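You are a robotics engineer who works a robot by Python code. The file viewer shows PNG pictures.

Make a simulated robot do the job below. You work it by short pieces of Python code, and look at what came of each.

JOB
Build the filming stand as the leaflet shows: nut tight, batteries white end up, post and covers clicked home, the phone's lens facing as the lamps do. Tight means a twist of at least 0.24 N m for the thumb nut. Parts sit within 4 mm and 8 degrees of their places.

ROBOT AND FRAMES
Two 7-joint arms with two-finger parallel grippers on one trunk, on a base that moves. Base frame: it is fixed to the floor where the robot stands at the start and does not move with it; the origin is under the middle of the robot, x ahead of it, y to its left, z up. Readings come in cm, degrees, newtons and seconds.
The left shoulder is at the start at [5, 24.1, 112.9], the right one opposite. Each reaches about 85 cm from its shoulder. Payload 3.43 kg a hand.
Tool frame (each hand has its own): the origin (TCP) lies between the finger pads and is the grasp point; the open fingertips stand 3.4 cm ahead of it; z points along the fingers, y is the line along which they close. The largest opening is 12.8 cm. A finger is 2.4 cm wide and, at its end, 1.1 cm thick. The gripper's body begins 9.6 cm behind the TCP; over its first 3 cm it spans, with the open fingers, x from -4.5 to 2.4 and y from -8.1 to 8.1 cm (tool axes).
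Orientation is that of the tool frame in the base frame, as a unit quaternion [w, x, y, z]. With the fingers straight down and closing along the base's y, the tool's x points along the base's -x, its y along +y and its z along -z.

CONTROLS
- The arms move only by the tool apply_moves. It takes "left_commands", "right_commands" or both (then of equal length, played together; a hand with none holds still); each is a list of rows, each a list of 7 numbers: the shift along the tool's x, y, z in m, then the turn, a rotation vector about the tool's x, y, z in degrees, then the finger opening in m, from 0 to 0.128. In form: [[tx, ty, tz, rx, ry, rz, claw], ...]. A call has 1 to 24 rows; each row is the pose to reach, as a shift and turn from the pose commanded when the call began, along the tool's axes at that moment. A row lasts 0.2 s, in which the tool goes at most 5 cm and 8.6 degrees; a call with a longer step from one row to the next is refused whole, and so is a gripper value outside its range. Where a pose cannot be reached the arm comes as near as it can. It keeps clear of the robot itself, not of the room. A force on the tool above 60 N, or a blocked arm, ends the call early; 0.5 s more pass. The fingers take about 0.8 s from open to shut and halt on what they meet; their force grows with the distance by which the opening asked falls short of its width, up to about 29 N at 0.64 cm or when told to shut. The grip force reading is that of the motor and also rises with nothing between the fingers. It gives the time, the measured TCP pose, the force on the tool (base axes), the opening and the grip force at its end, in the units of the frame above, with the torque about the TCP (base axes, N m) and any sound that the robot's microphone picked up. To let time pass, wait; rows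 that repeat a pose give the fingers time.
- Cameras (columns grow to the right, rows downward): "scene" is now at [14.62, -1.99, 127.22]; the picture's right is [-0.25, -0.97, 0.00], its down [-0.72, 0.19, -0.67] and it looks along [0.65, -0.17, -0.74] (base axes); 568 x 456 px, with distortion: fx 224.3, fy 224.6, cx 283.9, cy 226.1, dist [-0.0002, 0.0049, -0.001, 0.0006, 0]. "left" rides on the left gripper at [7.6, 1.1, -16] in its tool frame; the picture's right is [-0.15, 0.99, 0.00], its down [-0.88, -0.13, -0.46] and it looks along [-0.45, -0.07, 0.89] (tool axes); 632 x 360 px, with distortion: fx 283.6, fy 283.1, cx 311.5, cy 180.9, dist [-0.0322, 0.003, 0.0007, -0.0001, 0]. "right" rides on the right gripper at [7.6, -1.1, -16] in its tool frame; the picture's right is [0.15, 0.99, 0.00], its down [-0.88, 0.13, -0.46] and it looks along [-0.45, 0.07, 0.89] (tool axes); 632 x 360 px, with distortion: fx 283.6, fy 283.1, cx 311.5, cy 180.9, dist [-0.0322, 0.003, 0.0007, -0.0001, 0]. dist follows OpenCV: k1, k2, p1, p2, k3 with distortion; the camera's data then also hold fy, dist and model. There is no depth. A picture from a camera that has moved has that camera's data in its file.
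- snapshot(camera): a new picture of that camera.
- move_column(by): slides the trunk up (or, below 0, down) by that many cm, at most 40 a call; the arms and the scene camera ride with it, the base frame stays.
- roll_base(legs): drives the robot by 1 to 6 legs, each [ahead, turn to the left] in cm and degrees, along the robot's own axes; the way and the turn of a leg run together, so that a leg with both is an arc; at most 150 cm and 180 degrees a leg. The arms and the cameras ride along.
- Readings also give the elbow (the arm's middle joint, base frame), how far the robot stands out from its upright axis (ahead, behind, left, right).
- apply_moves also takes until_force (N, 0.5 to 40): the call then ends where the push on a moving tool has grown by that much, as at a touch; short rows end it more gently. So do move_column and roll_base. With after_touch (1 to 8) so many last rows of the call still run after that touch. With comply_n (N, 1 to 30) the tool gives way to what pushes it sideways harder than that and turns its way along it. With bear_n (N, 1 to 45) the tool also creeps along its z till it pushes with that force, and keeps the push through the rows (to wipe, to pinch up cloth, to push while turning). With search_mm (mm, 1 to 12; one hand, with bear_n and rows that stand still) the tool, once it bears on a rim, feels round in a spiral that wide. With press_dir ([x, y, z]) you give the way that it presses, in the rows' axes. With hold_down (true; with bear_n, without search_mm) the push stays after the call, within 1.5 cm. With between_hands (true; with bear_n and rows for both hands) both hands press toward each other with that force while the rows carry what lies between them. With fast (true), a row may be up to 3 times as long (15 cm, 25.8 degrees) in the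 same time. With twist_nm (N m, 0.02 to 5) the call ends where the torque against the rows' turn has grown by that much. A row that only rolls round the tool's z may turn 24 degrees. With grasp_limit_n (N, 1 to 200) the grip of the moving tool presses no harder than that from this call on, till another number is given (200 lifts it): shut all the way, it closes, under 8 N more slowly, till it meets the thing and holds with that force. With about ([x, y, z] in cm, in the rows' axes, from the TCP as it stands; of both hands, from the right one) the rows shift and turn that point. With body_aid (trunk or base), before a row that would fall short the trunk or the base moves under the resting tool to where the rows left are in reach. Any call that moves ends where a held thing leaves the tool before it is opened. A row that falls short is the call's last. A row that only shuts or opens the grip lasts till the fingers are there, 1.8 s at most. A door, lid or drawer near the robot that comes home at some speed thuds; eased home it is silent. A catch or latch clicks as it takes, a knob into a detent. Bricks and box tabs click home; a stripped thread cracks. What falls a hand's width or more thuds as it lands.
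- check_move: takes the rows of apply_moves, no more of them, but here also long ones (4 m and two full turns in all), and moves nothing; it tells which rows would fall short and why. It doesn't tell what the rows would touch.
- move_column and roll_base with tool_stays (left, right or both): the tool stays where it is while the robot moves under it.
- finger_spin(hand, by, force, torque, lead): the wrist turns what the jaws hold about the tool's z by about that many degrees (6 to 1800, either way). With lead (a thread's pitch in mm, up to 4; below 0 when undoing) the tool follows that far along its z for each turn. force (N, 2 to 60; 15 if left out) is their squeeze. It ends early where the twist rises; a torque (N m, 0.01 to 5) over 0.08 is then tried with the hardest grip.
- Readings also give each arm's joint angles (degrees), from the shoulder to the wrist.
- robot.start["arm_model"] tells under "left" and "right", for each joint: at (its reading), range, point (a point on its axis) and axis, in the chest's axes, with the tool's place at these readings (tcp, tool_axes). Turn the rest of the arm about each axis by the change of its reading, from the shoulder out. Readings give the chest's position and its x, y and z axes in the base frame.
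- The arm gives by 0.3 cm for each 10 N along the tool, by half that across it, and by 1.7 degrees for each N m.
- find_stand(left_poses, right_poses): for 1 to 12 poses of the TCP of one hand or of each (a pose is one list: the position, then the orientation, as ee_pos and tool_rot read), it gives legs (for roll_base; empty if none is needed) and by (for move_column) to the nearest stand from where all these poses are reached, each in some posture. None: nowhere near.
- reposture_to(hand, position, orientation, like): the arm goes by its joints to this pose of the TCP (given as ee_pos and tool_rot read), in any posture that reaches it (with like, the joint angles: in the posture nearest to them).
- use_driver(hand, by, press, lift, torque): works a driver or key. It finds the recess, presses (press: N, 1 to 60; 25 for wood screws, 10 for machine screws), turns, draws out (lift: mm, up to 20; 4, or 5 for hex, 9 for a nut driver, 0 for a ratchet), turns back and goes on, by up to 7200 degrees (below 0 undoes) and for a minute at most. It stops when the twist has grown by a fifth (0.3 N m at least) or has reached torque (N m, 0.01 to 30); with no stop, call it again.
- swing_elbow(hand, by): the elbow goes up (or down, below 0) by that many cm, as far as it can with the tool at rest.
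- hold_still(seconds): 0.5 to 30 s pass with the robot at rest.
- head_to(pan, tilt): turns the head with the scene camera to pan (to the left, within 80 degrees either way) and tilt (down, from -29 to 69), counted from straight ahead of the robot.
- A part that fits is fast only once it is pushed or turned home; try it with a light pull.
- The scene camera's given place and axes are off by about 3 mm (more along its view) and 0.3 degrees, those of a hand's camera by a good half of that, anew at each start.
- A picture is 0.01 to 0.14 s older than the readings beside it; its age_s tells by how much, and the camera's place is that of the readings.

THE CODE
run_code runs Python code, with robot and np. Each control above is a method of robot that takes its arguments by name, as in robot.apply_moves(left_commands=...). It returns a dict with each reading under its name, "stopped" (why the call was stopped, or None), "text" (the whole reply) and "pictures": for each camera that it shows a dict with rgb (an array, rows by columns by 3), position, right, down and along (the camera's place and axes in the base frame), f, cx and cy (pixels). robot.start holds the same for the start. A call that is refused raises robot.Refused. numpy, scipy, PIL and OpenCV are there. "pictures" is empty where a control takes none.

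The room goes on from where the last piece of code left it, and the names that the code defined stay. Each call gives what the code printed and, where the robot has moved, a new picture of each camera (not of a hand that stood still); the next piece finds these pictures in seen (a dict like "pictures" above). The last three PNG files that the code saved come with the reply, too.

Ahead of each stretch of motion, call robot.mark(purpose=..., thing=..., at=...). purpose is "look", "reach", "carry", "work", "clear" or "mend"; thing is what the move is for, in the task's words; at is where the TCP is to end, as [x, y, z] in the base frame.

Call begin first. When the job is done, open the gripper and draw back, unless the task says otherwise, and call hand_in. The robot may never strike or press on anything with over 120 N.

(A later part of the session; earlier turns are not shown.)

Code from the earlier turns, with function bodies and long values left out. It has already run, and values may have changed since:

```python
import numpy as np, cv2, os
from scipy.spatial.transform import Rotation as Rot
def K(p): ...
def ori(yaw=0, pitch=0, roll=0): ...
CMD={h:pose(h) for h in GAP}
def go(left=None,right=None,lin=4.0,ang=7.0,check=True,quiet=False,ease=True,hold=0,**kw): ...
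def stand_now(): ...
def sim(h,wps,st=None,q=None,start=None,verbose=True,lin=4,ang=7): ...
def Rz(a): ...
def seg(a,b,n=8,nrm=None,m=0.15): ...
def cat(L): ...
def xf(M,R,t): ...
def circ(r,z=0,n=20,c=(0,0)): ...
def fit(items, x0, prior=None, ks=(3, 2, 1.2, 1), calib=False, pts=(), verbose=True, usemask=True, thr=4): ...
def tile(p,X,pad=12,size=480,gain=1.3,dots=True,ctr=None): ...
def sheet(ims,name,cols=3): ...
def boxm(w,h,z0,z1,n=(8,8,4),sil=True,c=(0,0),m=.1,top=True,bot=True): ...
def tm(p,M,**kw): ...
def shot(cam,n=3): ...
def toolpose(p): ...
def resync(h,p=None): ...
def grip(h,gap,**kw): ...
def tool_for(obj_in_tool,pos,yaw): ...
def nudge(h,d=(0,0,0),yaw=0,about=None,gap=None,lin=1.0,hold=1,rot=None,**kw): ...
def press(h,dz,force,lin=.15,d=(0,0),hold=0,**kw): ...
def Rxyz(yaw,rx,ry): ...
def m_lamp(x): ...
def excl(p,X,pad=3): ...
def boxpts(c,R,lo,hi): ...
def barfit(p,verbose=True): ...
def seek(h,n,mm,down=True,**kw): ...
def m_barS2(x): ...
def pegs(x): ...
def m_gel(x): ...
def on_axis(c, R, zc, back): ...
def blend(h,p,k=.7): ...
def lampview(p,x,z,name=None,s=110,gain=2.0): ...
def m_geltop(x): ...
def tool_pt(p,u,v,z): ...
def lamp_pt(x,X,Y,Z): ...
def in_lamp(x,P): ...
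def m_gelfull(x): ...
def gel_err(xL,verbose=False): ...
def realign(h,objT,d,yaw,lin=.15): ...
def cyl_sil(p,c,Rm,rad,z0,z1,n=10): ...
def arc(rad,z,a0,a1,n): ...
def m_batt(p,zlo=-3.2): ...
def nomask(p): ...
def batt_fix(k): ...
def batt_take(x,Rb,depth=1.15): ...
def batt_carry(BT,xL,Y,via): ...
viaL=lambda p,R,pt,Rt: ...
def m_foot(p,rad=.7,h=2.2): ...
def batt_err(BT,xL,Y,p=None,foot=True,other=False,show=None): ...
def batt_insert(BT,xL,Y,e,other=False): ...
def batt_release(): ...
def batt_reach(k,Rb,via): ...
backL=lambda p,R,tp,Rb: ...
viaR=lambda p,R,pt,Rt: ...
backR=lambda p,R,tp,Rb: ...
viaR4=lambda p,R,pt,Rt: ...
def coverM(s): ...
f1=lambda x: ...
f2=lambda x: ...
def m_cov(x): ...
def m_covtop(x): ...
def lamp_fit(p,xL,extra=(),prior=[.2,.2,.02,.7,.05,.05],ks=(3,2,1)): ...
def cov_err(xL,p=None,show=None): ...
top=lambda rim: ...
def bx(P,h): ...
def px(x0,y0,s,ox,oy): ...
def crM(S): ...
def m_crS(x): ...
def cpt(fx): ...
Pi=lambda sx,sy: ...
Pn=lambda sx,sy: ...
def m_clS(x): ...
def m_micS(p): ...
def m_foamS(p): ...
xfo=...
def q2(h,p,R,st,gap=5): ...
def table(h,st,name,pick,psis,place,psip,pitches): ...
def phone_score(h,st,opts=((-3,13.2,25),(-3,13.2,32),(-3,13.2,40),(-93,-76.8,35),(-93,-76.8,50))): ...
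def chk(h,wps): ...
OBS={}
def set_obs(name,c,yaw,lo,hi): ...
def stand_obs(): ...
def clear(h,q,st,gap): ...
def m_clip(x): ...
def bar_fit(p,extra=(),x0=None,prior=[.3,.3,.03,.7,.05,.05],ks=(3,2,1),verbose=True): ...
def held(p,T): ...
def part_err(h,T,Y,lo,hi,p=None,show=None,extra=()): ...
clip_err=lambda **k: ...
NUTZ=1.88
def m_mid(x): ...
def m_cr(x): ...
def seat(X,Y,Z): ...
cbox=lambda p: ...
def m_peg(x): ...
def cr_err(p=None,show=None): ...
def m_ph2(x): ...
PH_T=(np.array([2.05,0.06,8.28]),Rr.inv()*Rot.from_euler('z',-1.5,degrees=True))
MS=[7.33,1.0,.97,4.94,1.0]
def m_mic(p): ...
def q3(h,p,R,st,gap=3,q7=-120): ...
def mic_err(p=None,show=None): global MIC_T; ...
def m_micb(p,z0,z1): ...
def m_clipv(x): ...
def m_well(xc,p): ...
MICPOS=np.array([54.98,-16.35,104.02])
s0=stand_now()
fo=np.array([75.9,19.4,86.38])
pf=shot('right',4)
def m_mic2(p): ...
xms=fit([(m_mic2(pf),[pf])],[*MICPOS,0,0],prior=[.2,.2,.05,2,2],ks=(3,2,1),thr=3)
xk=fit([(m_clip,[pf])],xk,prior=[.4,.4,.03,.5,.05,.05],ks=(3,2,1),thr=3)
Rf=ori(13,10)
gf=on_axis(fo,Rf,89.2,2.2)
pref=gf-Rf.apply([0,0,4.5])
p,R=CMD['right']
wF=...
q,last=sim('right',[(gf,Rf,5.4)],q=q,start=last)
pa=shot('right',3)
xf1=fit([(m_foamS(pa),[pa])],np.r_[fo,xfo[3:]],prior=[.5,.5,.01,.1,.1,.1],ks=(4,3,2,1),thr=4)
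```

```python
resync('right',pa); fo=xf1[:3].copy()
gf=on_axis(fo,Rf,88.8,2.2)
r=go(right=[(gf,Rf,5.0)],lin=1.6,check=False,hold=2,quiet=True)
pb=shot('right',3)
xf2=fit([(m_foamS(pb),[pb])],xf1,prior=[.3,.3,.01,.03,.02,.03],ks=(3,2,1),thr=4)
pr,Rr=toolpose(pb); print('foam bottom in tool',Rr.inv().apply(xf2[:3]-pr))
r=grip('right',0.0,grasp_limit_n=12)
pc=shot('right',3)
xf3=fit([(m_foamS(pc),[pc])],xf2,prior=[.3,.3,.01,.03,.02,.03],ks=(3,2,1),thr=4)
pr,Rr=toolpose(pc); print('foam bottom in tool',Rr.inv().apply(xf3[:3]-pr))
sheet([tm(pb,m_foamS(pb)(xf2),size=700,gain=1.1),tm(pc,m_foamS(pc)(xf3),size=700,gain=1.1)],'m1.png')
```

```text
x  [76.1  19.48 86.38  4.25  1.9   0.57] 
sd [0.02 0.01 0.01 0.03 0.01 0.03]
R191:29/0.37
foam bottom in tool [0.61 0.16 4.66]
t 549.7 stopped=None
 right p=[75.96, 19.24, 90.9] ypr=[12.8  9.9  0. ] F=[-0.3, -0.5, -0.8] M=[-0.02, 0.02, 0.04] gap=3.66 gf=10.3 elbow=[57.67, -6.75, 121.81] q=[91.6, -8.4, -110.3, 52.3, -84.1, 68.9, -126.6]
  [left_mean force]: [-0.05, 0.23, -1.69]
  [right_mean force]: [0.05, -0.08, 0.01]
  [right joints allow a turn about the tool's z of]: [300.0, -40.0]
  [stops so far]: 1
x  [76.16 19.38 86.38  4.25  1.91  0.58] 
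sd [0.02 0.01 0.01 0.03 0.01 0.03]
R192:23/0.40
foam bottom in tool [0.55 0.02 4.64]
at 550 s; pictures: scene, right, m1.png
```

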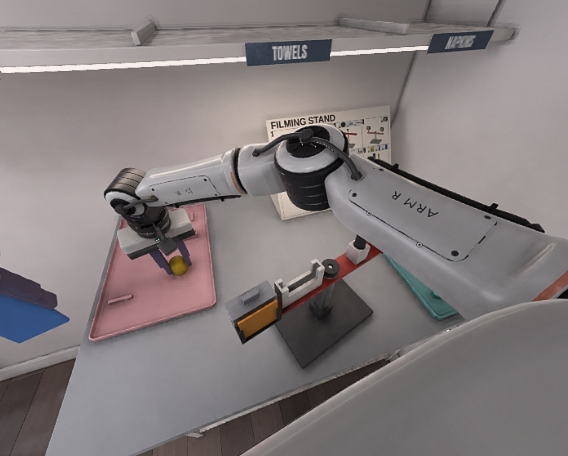

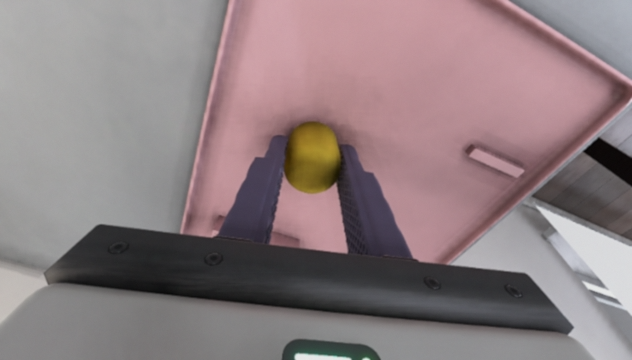

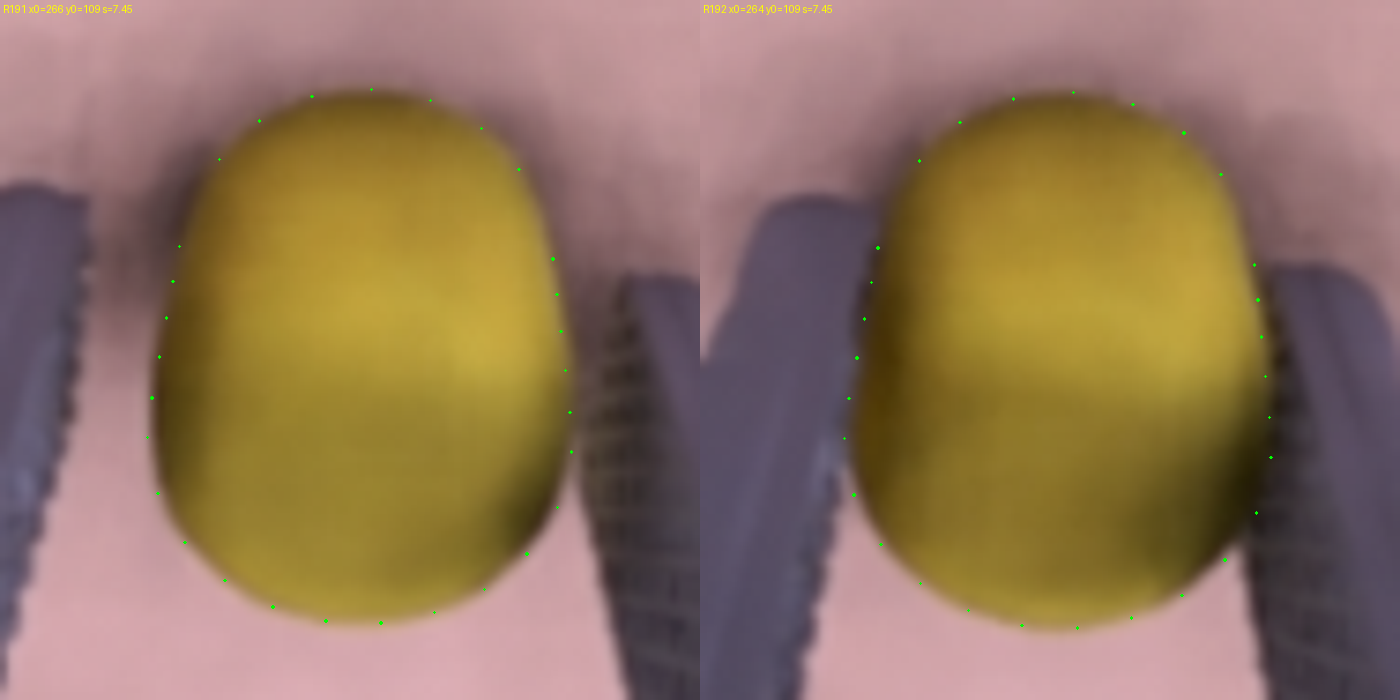

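```python
FO_T=(np.array([0.57,0.02,4.65]),Rr.inv()*Rot.from_euler('z',12.8,degrees=True)); CMD['right']=(pr,Rr); OBS.pop('foam',None)
MT=np.array([55.02,-16.38,111.43])
hf,Rh=tool_for(FO_T,MT+[0,0,2.0],13); print(hf)
w=[(pr+[-.3,-.3,3.0],Rr,0),(np.array([69,6,103.]),Rr,0),(np.array([62,-8,115.]),Rh,0),(hf+[1.5,-.1,.6],Rh,0),(hf,Rh,0)]
w[3]=(hf+[2,1.5,.5],Rh,0)
q,last=sim('right',[(a,b,3.7) for a,b,c in w]); sim('right',[(hf-[0,0,5.2],Rh,3.7)],q=q,start=last); print(chk('right',w+[(hf-[0,0,5.2],Rh,0)]))
robot.mark(purpose='carry',thing='yellow foam onto the microphone',at=[float(v) for v in hf-[0,0,5]])
r=go(right=w,hold=4,lin=3.2)
pd=shot('right',3); c,Rc=held(pd,FO_T); print(c,Rc.as_euler('ZYX',degrees=True))
FS=xf3[3:].copy()
xf4=fit([(m_foamS(pd),[pd])],np.r_[c,FS],prior=[.3,.3,.05,.01,.01,.01],ks=(3,2,1),thr=4)
ps=shot('scene',4)
sheet([tm(pd,cat([m_foamS(pd)(xf4),m_mic2(pd)(np.r_[MT[:2],104.02,0,0])]),size=700,gain=1.3),tile(ps,[MT],pad=38,size=700,dots=False,gain=1.3)],'m1.png')
```

```text
[ 54.79 -16.45 118.11]
right rows 16 err 0.00 margin 13 (j6) q [ 137.   68.  -97.  127.  -61.  102. -126.] elbow [ 39. -43. 131.] 
    {'shelf': (8.3, 'row', 2, 'part', 4), 'wall': (9.7, 'row', 15, 'part', 0), 'lampL': (8.0, 'row', 5, 'part', 10), 'lampR': (5.3, 'row', 15, 'part', 11), 'bar': (9.9, 'row', 11, 'part', 14), 'clip': (8.7, 'row', 15, 'part', 14), 'cradleS': (8.2, 'row', 11, 'part', 14), 'holder': (9.1, 'row', 0, 'part', 11), 'micS': (3.2, 'row', 15, 'part', 14)}
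right rows 2 err 0.00 margin 10 (j4) q [ 132.   72. -100.  134.  -68.   97. -125.] elbow [ 39. -44. 129.] 
    {'wall': (8.9, 'row', 1, 'part', 0), 'lampR': (1.3, 'row', 1, 'part', 11), 'bar': (5.0, 'row', 1, 'part', 14), 'clip': (3.5, 'row', 1, 'part', 14), 'cradleS': (6.5, 'row', 1, 'part', 14), 'micS': (0.1, 'row', 1, 'part', 14)}
every row is in reach
t 554.6 stopped=None
 right p=[54.97, -16.39, 118.11] ypr=[13.1  9.9 -0.3] F=[-0.7, -0.4, 0.7] M=[-0.01, 0.02, 0.01] gap=3.66 gf=10.4 elbow=[39.54, -43.11, 131.1] q=[137.7, 68.2, -98.0, 127.5, -61.6, 101.7, -126.0]
  [left_mean force]: [0.25, 0.01, -1.58]
  [right_mean force]: [0.1, -0.07, -0.12]
  [right joints allow a turn about the tool's z of]: [300.0, -50.0]
  [stops so far]: 1
[ 55.17 -16.16 113.32] [12.93 -0.04 -0.24]
x  [ 55.21 -16.14 113.29   4.24   1.91   0.58] 
sd [0.03 0.02 0.05 0.01 0.01 0.01]
R193:22/0.47
at 555 s; pictures: scene, right, m1.png
```

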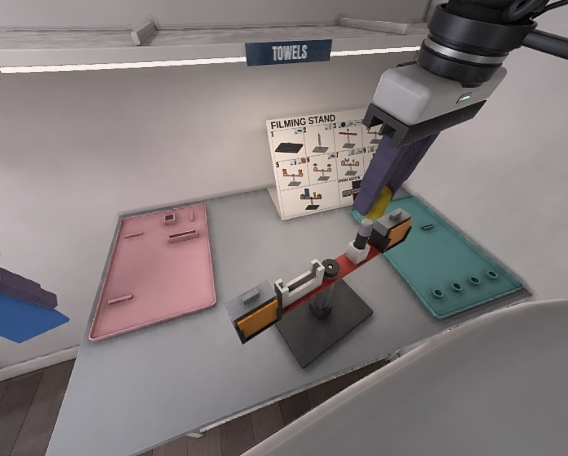

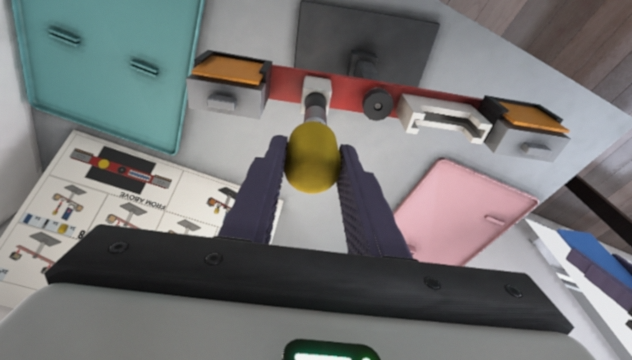

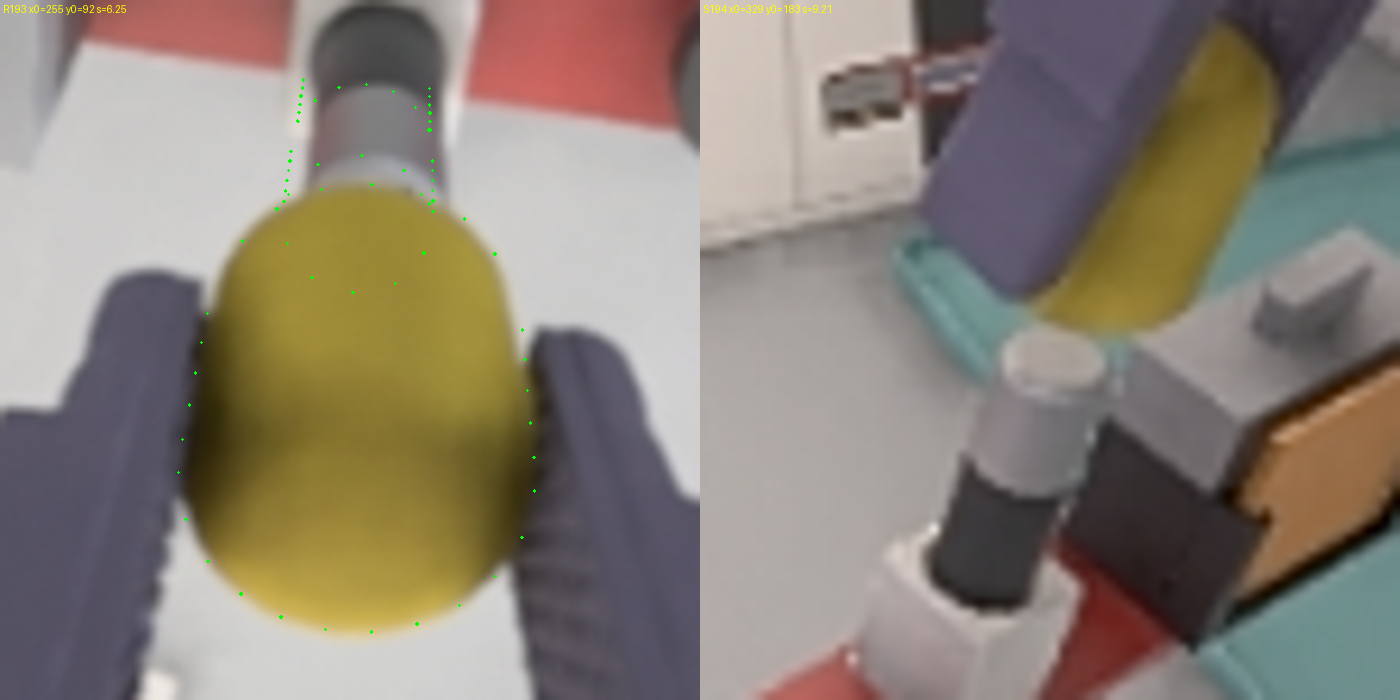

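```python
def foam_pts(c,Rc): 
    a=np.linspace(0,2*np.pi,16,endpoint=False); return np.concatenate([c+Rc.apply(np.c_[r_*np.cos(a),r_*np.sin(a),np.full(16,z)]) for r_,z in ((1.75,0),(1.9,.6),(1.9,3.7),(1.5,4.25))])
def m_mic3(p): # mic + clip + bar edges together: x,y of the clip, z of the bar, yaw, mic dx, dy
    def f(x):
        b=np.r_[x[:3]+Rz(x[3])@[0,6.64,0],x[3],0,0]
        return cat([m_mic2(p)(np.r_[x[0]+x[4],x[1]+x[5],x[2]+1.8,0,0]),m_clipv(np.r_[x[:4],0,0]),xf(cat([boxm(3.6,11.5,-.65,0,(0,24,0),c=(0,-5.2),m=.02),circ(1.58,NUTZ,16)]),Rz(x[3]),b[:3])])
    return f
def foam_err(p=None,show=None):
    p=p or shot('right',4); p.pop('mask',None); CMD['right']=toolpose(p); c,Rc=held(p,FO_T)
    excl(p,foam_pts(c,Rc),pad=2)
    x=fit([(m_mic3(p),[p])],[c[0],c[1],102.21,13,0,0],prior=[.4,.4,.03,.5,.06,.06],ks=(4,2.5,1.5,1),thr=3)
    m=np.r_[x[0]+x[4],x[1]+x[5],x[2]+1.8+7.42]; e=Rz(13).T@(c-m); print(p['name'],'foam mouth - mic top',e,'ypr',Rc.as_euler('ZYX',degrees=True))
    if show: sheet([tm(p,m_mic3(p)(x),size=700,gain=1.3,pad=4),tile(shot('scene',4),[MT],pad=38,size=700,dots=False,gain=1.3)],show)
    return e
e=foam_err(pd,'m1.png'); e=foam_err()
```

```text
x  [ 54.93 -16.24 102.21  13.03   0.03   0.05] 
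sd [0.02 0.02 0.03 0.19 0.03 0.02]
R193:117/0.38
R193 foam mouth - mic top [ 0.22 -0.02  1.89] ypr [12.93 -0.04 -0.24]
x  [ 54.93 -16.23 102.21  13.06   0.03   0.05] 
sd [0.02 0.02 0.03 0.19 0.03 0.02]
R196:117/0.39
R196 foam mouth - mic top [ 0.22 -0.02  1.89] ypr [12.93 -0.04 -0.24]
at 555 s; pictures: m1.png
```

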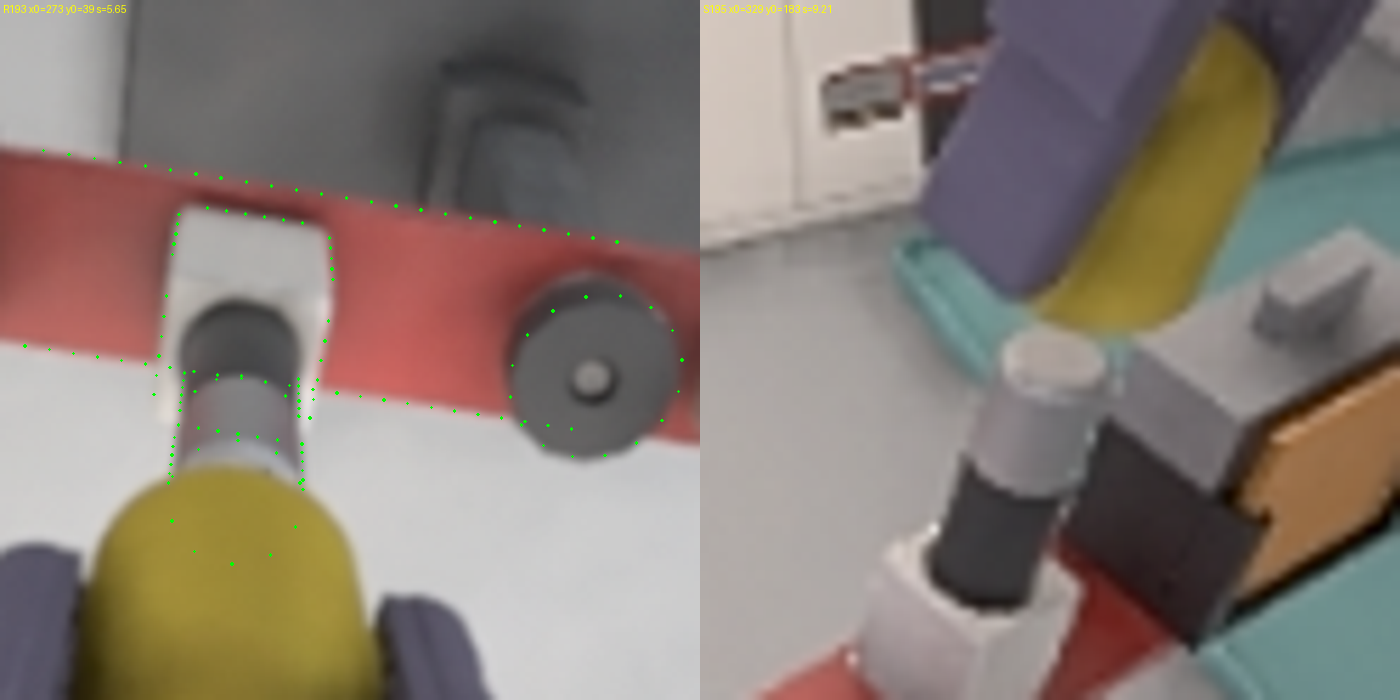

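```python
r=nudge('right',Rz(13)@np.array([-0.2,0.01,-1.55]),lin=.35,hold=3,quiet=True)
e=foam_err(show='m1.png')
```

```text
x  [ 55.01 -16.26 102.22  13.18   0.03   0.04] 
sd [0.02 0.02 0.03 0.18 0.03 0.03]
R197:90/0.41
R197 foam mouth - mic top [-0.23 -0.06  0.35] ypr [13.45 -0.12 -0.23]
at 557 s; pictures: scene, right, m1.png
```

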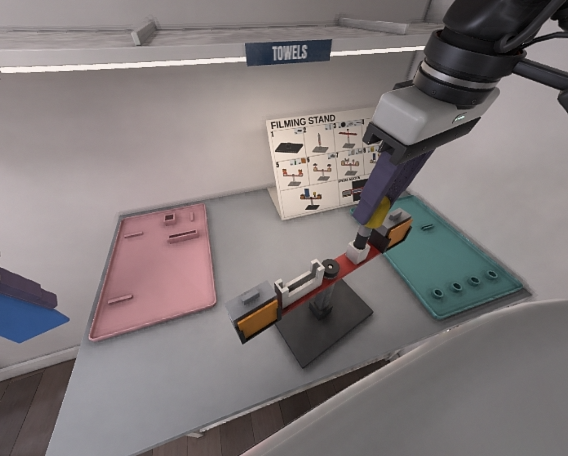

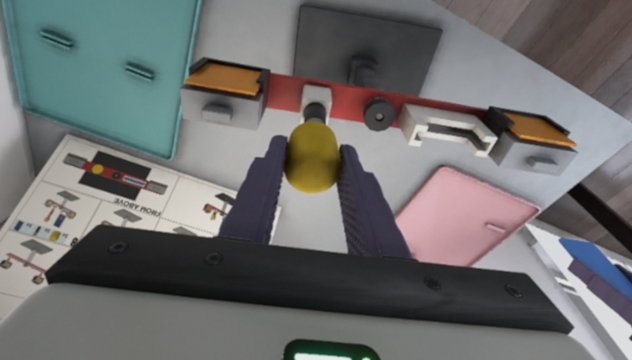

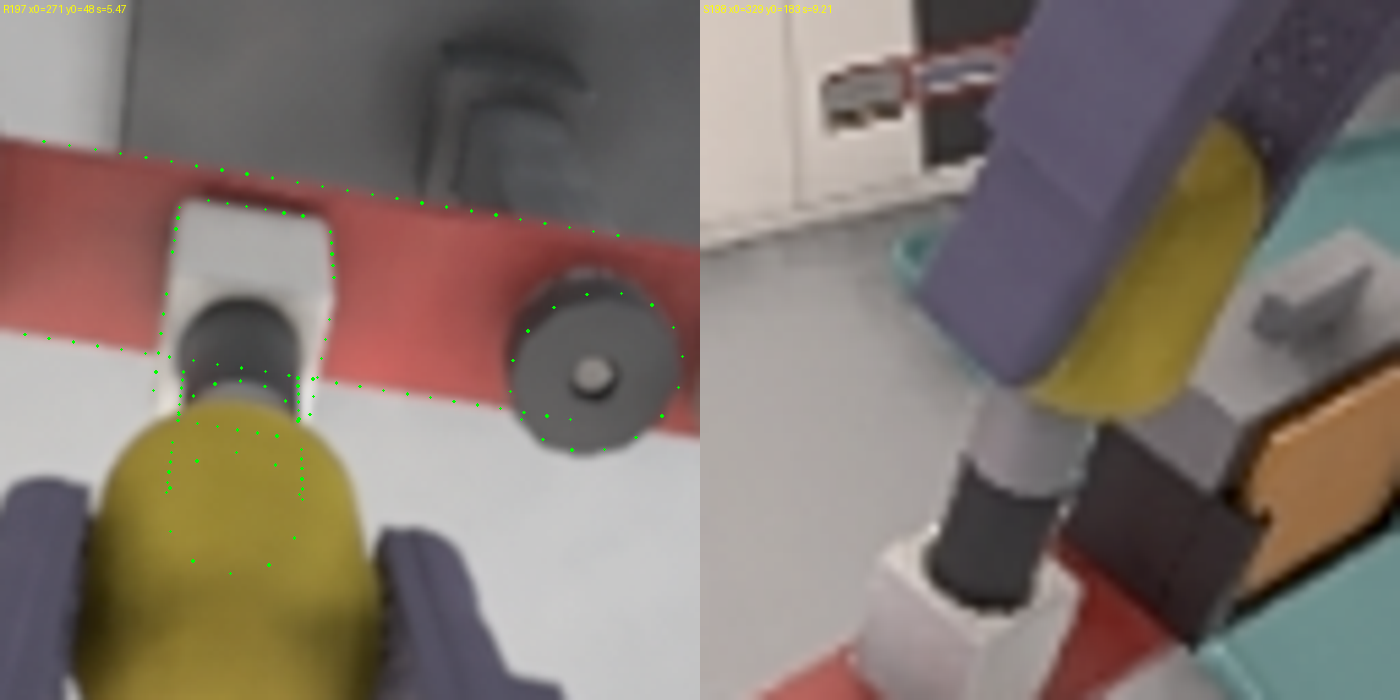

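```python
r=nudge('right',Rz(13)@np.array([0.17,0.04,-0.15]),lin=.1,hold=3,quiet=True)
e=foam_err()
```

```text
x  [ 55.09 -16.31 102.22  13.05   0.01   0.06] 
sd [0.02 0.02 0.03 0.18 0.03 0.03]
R199:91/0.37
R199 foam mouth - mic top [-0.15  0.03  0.29] ypr [13.39 -0.17 -0.24]
at 558 s; pictures: scene
```

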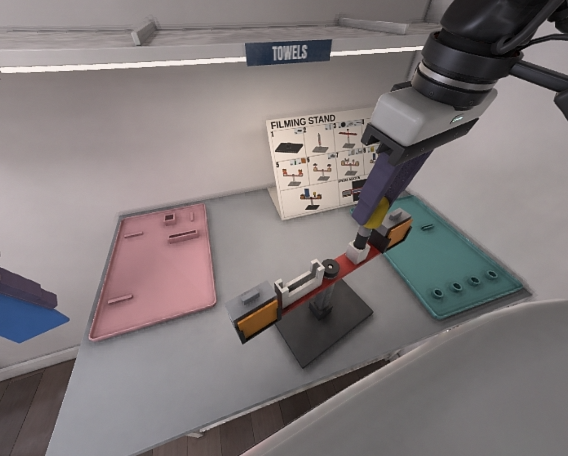

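```python
robot.mark(purpose='work',thing='push the foam over the microphone head',at=[54.8,-16.4,113])
p,R=CMD['right']; d=Rz(13)@np.array([0.13,-0.02,0])
r=go(right=[(p+d+[0,0,-.12],R,0),(p+d+[0,0,-4.2],R,0)],lin=.2,hold=1,check=False,ease=False,until_force=3); print(r.get('heard'))
e=foam_err(show='m1.png')
```

```text
t 562.5 stopped=stopped in row 21 (right hand): the force on the tool changed by as much as was asked; the commanded pose now lies on the row's line, as far along as the tool got
 right p=[54.89, -16.48, 112.91] ypr=[13.5 10.1 -0.3] F=[0.1, 0.2, 0.0] M=[0.02, -0.03, 0.0] gap=3.66 gf=10.2 elbow=[39.12, -43.99, 128.93] q=[131.7, 71.8, -99.9, 134.1, -68.3, 96.6, -125.2]
  [right joints allow a turn about the tool's z of]: [300.0, -50.0]
  [stops so far]: 1
  [stopped in row 21 (right hand)]: the force on the tool changed by as much as was asked; the commanded pose now lies on the row's line, as far along as the tool got
None
x  [ 55.02 -16.39 102.21  12.94   0.     0.  ] 
sd [0.01 0.01 0.03 0.15 0.06 0.06]
R200:72/0.40
R200 foam mouth - mic top [ 0.13  0.07 -3.18] ypr [13.31 -0.15 -0.17]
at 563 s; pictures: scene, right, m1.png
```

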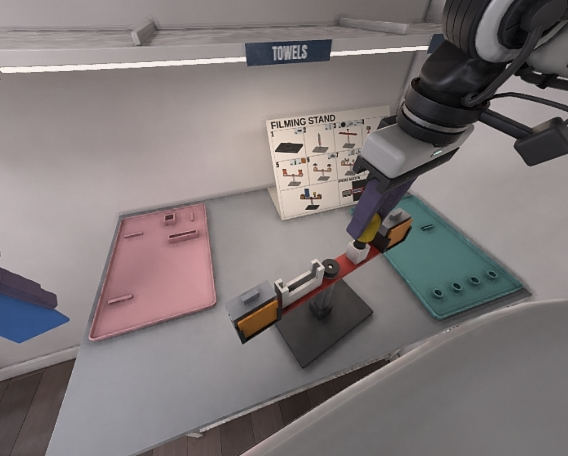

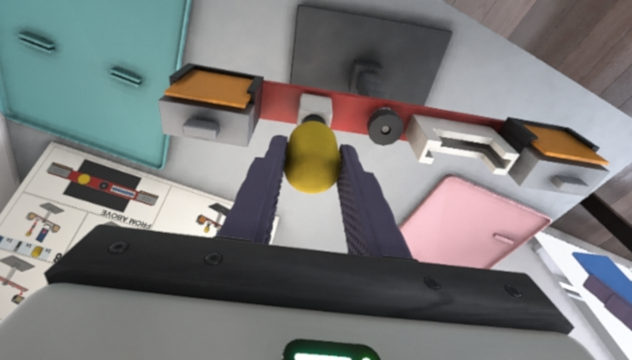

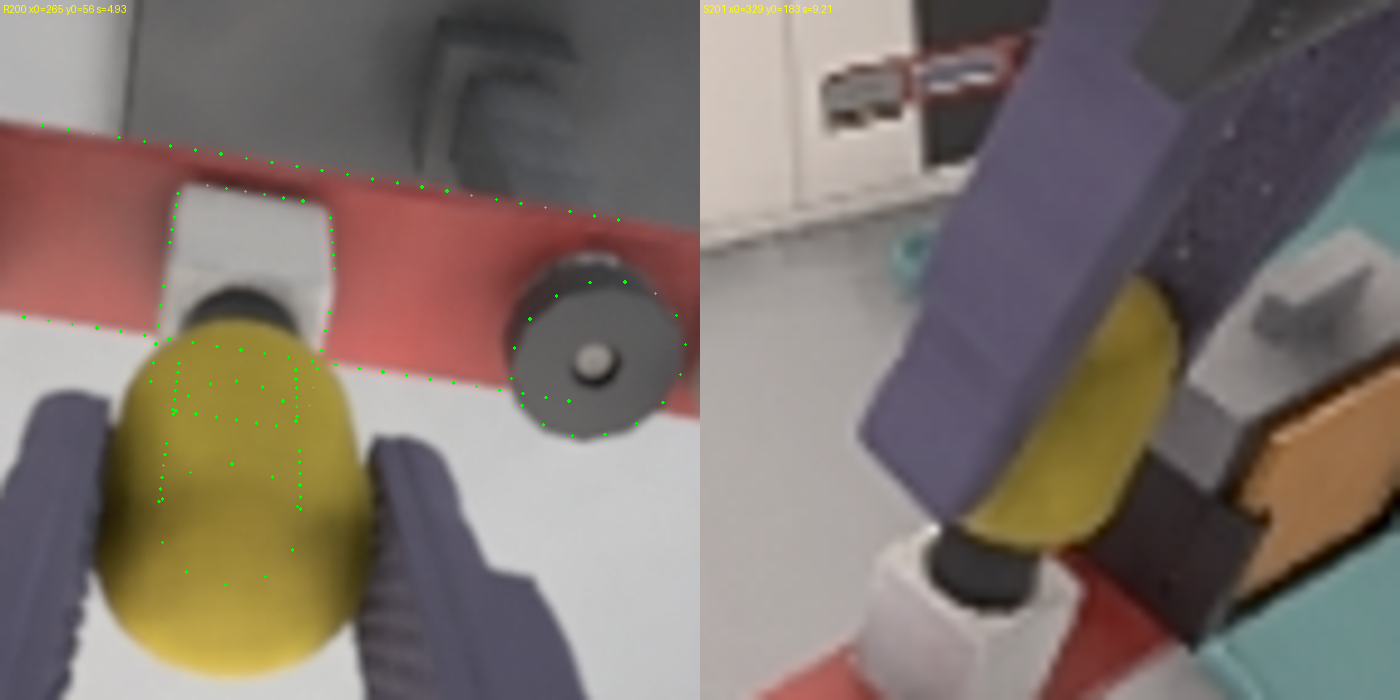

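```python
r=press('right',-1.0,8,lin=.12); print(r.get('heard'))
pe=shot('right',4); e=foam_err(pe); c,Rc=held(pe,FO_T); pe.pop('mask')
xf5=fit([(m_foamS(pe),[pe])],np.r_[c,FS],prior=[.3,.3,.05,.01,.01,.01],ks=(3,2,1),thr=4); print(c)
```

```text
t 563.9 stopped=stopped in row 4 (right hand): the force on the tool changed by as much as was asked; the commanded pose now lies on the row's line, as far along as the tool got
 right p=[54.88, -16.44, 112.9] ypr=[13.5 10.1 -0.3] F=[-0.2, 0.7, 2.0] M=[0.01, -0.02, -0.01] gap=3.66 gf=10.3 elbow=[39.12, -43.99, 128.93] q=[131.5, 71.8, -99.7, 134.1, -68.3, 96.6, -125.1]
  [right joints allow a turn about the tool's z of]: [300.0, -50.0]
  [stops so far]: 1
  [stopped in row 4 (right hand)]: the force on the tool changed by as much as was asked; the commanded pose now lies on the row's line, as far along as the tool got
None
x  [ 55.01 -16.39 102.21  12.92   0.     0.  ] 
sd [0.01 0.01 0.03 0.15 0.06 0.06]
R202:71/0.41
R202 foam mouth - mic top [ 0.13  0.11 -3.18] ypr [13.32 -0.15 -0.16]
x  [ 55.11 -16.25 108.24   4.25   1.92   0.58] 
sd [0.03 0.01 0.04 0.01 0.01 0.01]
R202:22/0.47
[ 55.11 -16.25 108.24]
at 564 s; pictures: scene
```

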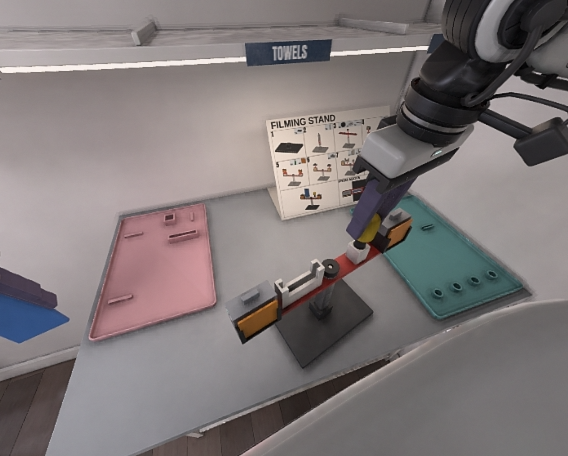

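```python
robot.mark(purpose='clear',thing='yellow foam',at=[66,-28,112])
r=grip('right',5.0)
set_obs('foamS',[55.05,-16.35,108.24],0,[-1.7,-1.7,0],[1.7,1.7,4.3])
pl2=nomask(shot('left',4)); c,Rc=held(pl2,PH_T); ypr=Rc.as_euler('ZYX',degrees=True); print(c,ypr)
def m_ph3(x): # bottom centre, yaw, rx, ry, width, half thickness of the silhouette
    L=[seg((-.22,s*x[6]/2,.6),(-.22,s*x[6]/2,4.2),8,m=.02) for s in (-1,1)]+[seg((-.22,s*x[6]/2,9.5),(-.22,s*x[6]/2,12.5),5,m=.02) for s in (-1,1)]
    L+=[seg((-.37,-3.2,0.04),(-.37,3.2,0.04),16,m=.02)]
    return xf(cat(L),Rxyz(*x[3:6]),x[:3])
xp3=fit([(m_ph3,[pl2])],[*c,ypr[0],ypr[2],ypr[1],7.1],prior=[.3,.3,.03,1.5,.5,.1,.2],ks=(3,2,1),thr=3)
prl,Rrl=toolpose(pl2); print(Rrl.inv().apply(xp3[:3]-prl),PH_T[0])
sheet([tm(pl2,m_ph3(xp3),size=800,gain=1.2)],'m1.png')
p,R=resync('right')
for park,Rk in (([66,-28,112],ori(5,10)),([66,-26,114],ori(10,10)),([68,-30,108],ori(0,10))):
    wR=[(p-R.apply([0,0,4.0]),R,5.0),(p-R.apply([0,0,5.3])+[2,-1,0],R,5.0),(np.array(park,float),Rk,5.0)]
    sim('right',wR)
```

```text
t 564.6 stopped=None
 right p=[54.9, -16.27, 112.98] ypr=[13.5 10.  -0.4] F=[0.3, 0.3, 0.3] M=[0.0, 0.04, 0.01] gap=5.09 gf=0.0 elbow=[39.2, -43.69, 128.71] q=[131.3, 71.8, -99.8, 134.2, -68.4, 96.5, -125.1]
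  [left_mean force]: [0.05, 0.12, -1.6]
  [right_mean force]: [-0.07, -0.06, 1.39]
  [right joints allow a turn about the tool's z of]: [300.0, -50.0]
  [stops so far]: 1
[64.08 40.13 94.76] [12.87  0.18 -0.01]
x  [64.22 40.12 94.76 13.12  0.06  0.09  7.18] 
sd [0.02 0.01 0.03 0.35 0.1  0.14 0.02]
L203:42/0.28
[1.92 0.03 8.31] [2.05 0.06 8.28]
right rows 7 err 0.00 margin 11 (j6) q [ 125.   76. -105.  108.  -81.   98. -147.] elbow [ 38. -45. 127.] 
    {'shelf': (10.7, 'row', 6, 'part', 9), 'wall': (8.0, 'row', 6, 'part', 0), 'lampR': (2.6, 'row', 0, 'part', 11), 'bar': (7.5, 'row', 0, 'part', 14), 'clip': (6.0, 'row', 0, 'part', 11), 'cradleS': (7.2, 'row', 0, 'part', 14), 'micS': (1.2, 'row', 0, 'part', 14), 'foamS': (0.0, 'row', 0, 'part', 11)}
right rows 7 err 0.00 margin 12 (j6) q [ 127.   73. -103.  108.  -78.   99. -150.] elbow [ 39. -44. 128.] 
    {'shelf': (10.2, 'row', 6, 'part', 9), 'wall': (8.7, 'row', 6, 'part', 0), 'lampR': (2.4, 'row', 0, 'part', 11), 'bar': (7.3, 'row', 0, 'part', 14), 'clip': (5.8, 'row', 0, 'part', 11), 'cradleS': (7.1, 'row', 0, 'part', 14), 'micS': (1.1, 'row', 0, 'part', 11), 'foamS': (-0.1, 'row', 0, 'part', 11)}
right rows 8 err 0.00 margin 12 (j6) q [ 121.   76. -108.  106.  -85.   92. -146.] elbow [ 38. -45. 126.] 
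    {'shelf': (10.2, 'row', 7, 'part', 5), 'wall': (7.9, 'row', 7, 'part', 0), 'lampR': (2.6, 'row', 0, 'part', 11), 'bar': (7.5, 'row', 0, 'part', 14), 'clip': (6.1, 'row', 0, 'part', 11), 'cradleS': (7.2, 'row', 0, 'part', 14), 'micS': (1.3, 'row', 0, 'part', 14), 'foamS': (0.0, 'row', 0, 'part', 11)}
at 565 s; pictures: scene, right, m1.png
```

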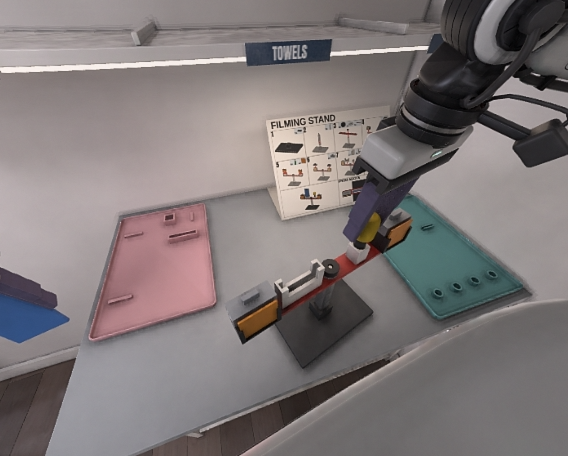

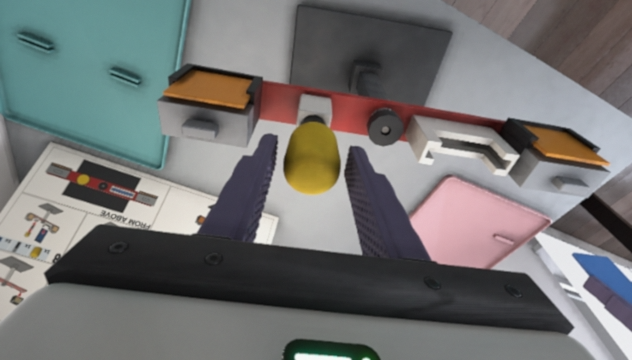

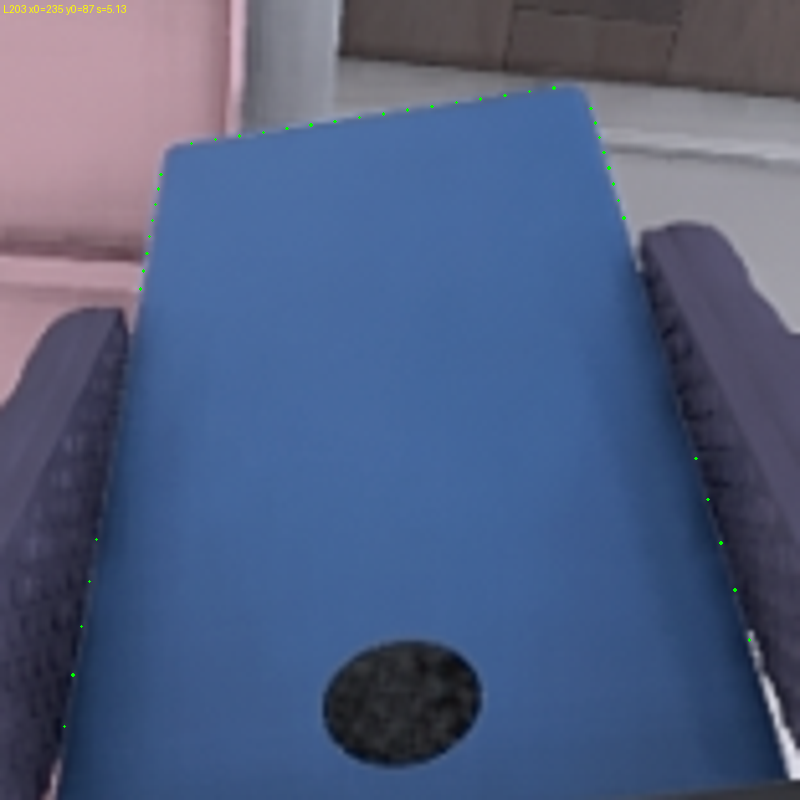

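```python
PH_T=(np.array([1.97,0.03,8.31]),Rrl.inv()*Rot.from_matrix(Rxyz(13.0,0.05,0.12))); CMD['left']=(prl,Rrl)
CRS=np.array([52.1,-3.42,102.21])
hp,Rp=tool_for(PH_T,CRS+[0,0,5.08+1.5],13.0); print(hp,Rp.apply([0,0,1]))
wL=[(np.array([63,24,110.]),Rp,0),(np.array([60,5,117.]),Rp,0),(hp+[3,.7,.4],Rp,0),(hp,Rp,0)]
p,R=CMD['right']
wR=[(p-R.apply([0,0,4.2]),R,5.0),(p-R.apply([0,0,5.4])+[2,-1,0],R,5.0),(np.array([62,-23,116.5]),ori(10,10),5.0),(np.array([68,-31,110.]),ori(3,10),5.0)]
sim('right',wR); q,last=sim('left',[(a,b,7.1) for a,b,c in wL]); sim('left',[(hp-[0,0,5],Rp,7.1)],q=q,start=last)
robot.mark(purpose='clear',thing='yellow foam',at=[68,-31,110])
r=go(right=wR,lin=3.0,quiet=True)
print(chk('left',wL+[(hp-[0,0,2.5],Rp,0),(hp-[0,0,5.2],Rp,0)]))
robot.mark(purpose='carry',thing='blue phone into the cradle',at=[float(v) for v in hp-[0,0,4.9]])
r=go(left=wL,hold=4,lin=3.0)
pa=shot('left',4); c,Rc=held(pa,PH_T); print(c,Rc.as_euler('ZYX',degrees=True))
sheet([tm(pa,m_cr(np.r_[CRS,13,0,0]),size=900,gain=1.2,pad=15)],'m1.png')
```

```text
[ 52.    -3.47 117.33] [ 0.24  0.05 -0.97]
right rows 9 err 0.00 margin 12 (j4) q [ 123.   77. -107.  103.  -84.   95. -152.] elbow [ 38. -45. 126.] 
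    {'shelf': (9.6, 'row', 8, 'part', 5), 'wall': (7.9, 'row', 8, 'part', 0), 'lampR': (2.5, 'row', 0, 'part', 11), 'bar': (7.3, 'row', 0, 'part', 14), 'clip': (5.9, 'row', 0, 'part', 11), 'cradleS': (7.1, 'row', 0, 'part', 14), 'micS': (1.1, 'row', 0, 'part', 11), 'foamS': (-0.1, 'row', 0, 'part', 11)}
left rows 16 err 0.00 margin 8 (j2) q [115. -15. -74.  86. -79. 105. -69.] elbow [ 50.  24. 134.] 
    {'lampL': (4.2, 'row', 15, 'part', 14), 'bar': (9.5, 'row', 15, 'part', 14), 'clip': (10.7, 'row', 15, 'part', 11), 'cradleS': (6.5, 'row', 15, 'part', 14), 'micS': (7.6, 'row', 15, 'part', 11), 'foamS': (6.5, 'row', 15, 'part', 11), 'head': (1.4, 'row', 15, 'part', 10)}
left rows 2 err 0.00 margin 8 (j2) q [111. -15. -79.  91. -83. 101. -65.] elbow [ 51.  25. 132.] 
    {'lampL': (-0.5, 'row', 1, 'part', 14), 'bar': (4.5, 'row', 1, 'part', 14), 'clip': (7.5, 'row', 1, 'part', 11), 'cradleS': (1.5, 'row', 1, 'part', 14), 'micS': (6.9, 'row', 1, 'part', 11), 'foamS': (6.1, 'row', 1, 'part', 11), 'head': (1.4, 'row', 1, 'part', 3)}
every row is in reach
t 572.8 stopped=None
 left p=[51.7, -3.33, 117.43] ypr=[12.6 13.9 -0. ] F=[0.5, 0.6, -1.5] M=[-0.01, -0.01, 0.02] gap=7.12 gf=28.9 elbow=[49.0, 25.16, 137.47] q=[121.6, -13.4, -79.5, 86.5, -72.6, 98.8, -70.1]
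  [left_mean force]: [-0.25, 0.28, -1.74]
  [right_mean force]: [-0.01, 0.17, 0.03]
  [left joints allow a turn about the tool's z of]: [100.0, -170.0]
  [stops so far]: 1
[ 52.02  -3.25 108.76] [12.91  0.21  0.06]
at 573 s; pictures: scene, right, left, m1.png
```

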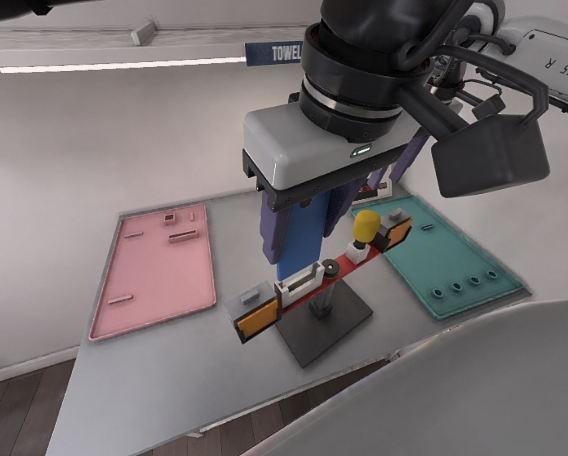

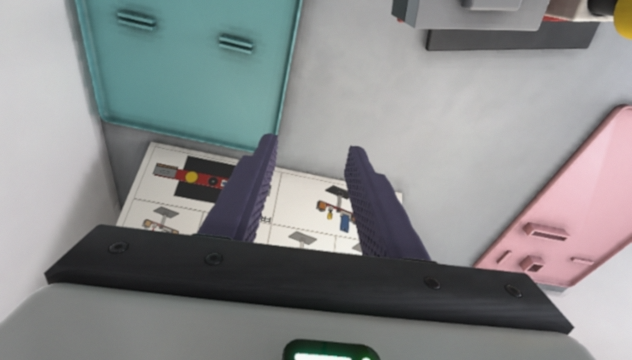

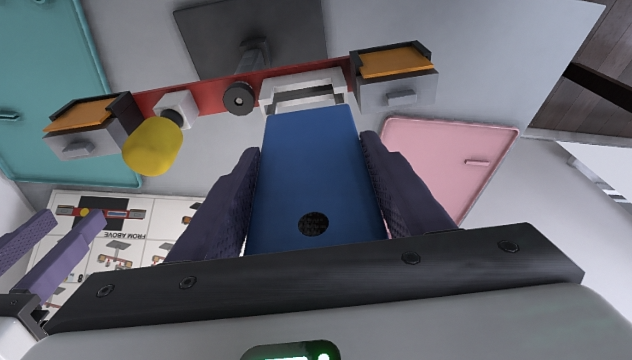

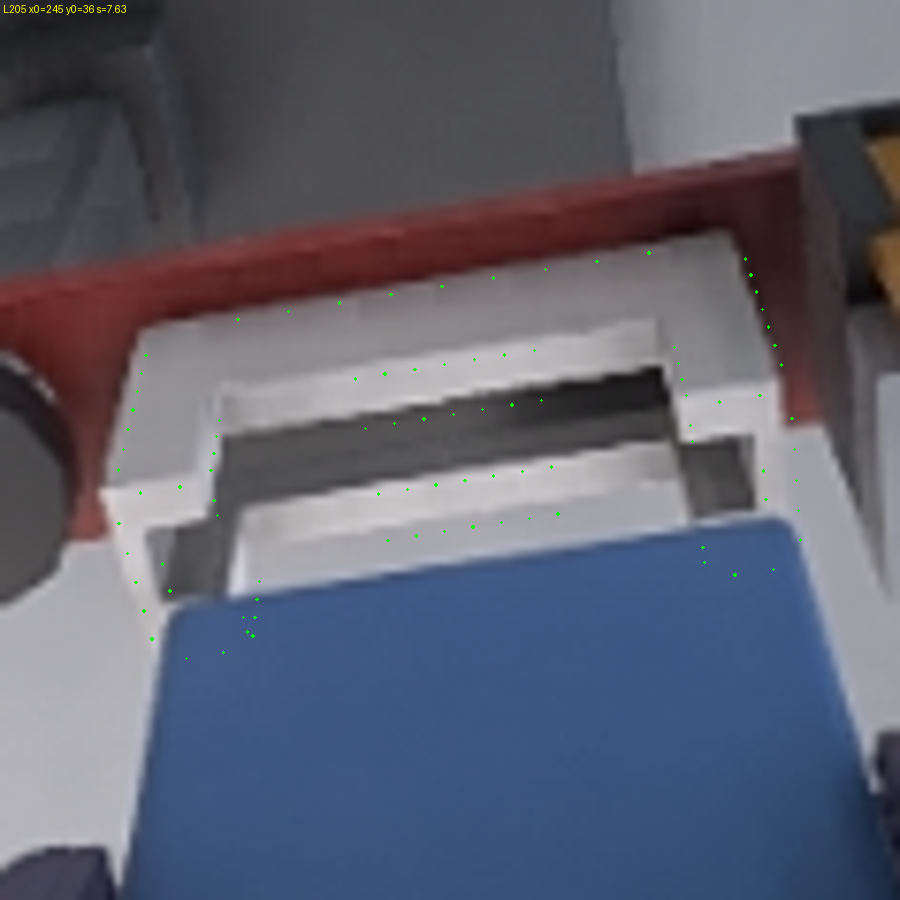

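```python
def crM2(S):
    T,L,H,pl,nh,sw,sl=S; ex=[]
    for sy in (-1,1):
        ex.append(seg((-sw/2,sy*(L/2-pl),H),(-sw/2,sy*sl/2,H),3,m=.25))
    return cat([crM(S)]+ex)
def m_crS2(x): return xf(crM2(x[4:11]),Rz(x[3]),x[:3])
def ph_mask(p):
    p['mask']=np.zeros((360,632),bool); c,Rc=held(p,PH_T); excl(p,boxpts(c,Rc,(-.4,-3.6,0),(.4,3.6,12)),pad=1); return c,Rc
c,Rc=ph_mask(pa)
xs1=fit([(m_crS2,[pa])],[52.0,-3.5,102.21,13,2.21,7.97,5.08,1.17,2.5,.9,7.25],prior=[.4,.4,.03,1,.05,.1,.05,.1,.3,.1,.15],ks=(3,2,1.3,1),thr=3)
print('phone - slot',in_lamp(xs1,c)-[0,0,xs1[6]],Rc.as_euler('ZYX',degrees=True)[0]-xs1[3])
sheet([tm(pa,m_crS2(xs1),size=900,gain=1.2,pad=10),tile(shot('scene',4),[CRS+[0,0,5]],pad=36,size=900,dots=False,gain=1.3)],'m1.png')
```

```text
x  [ 51.98  -3.55 102.21  13.21   2.17   7.96   5.06   1.28   2.63   0.98   7.26] 
sd [0.03 0.01 0.03 0.28 0.03 0.03 0.05 0.03 0.06 0.03 0.06]
L205:85/0.30
phone - slot [0.11 0.28 1.5 ] -0.30083227835342896
at 573 s; pictures: m1.png
```

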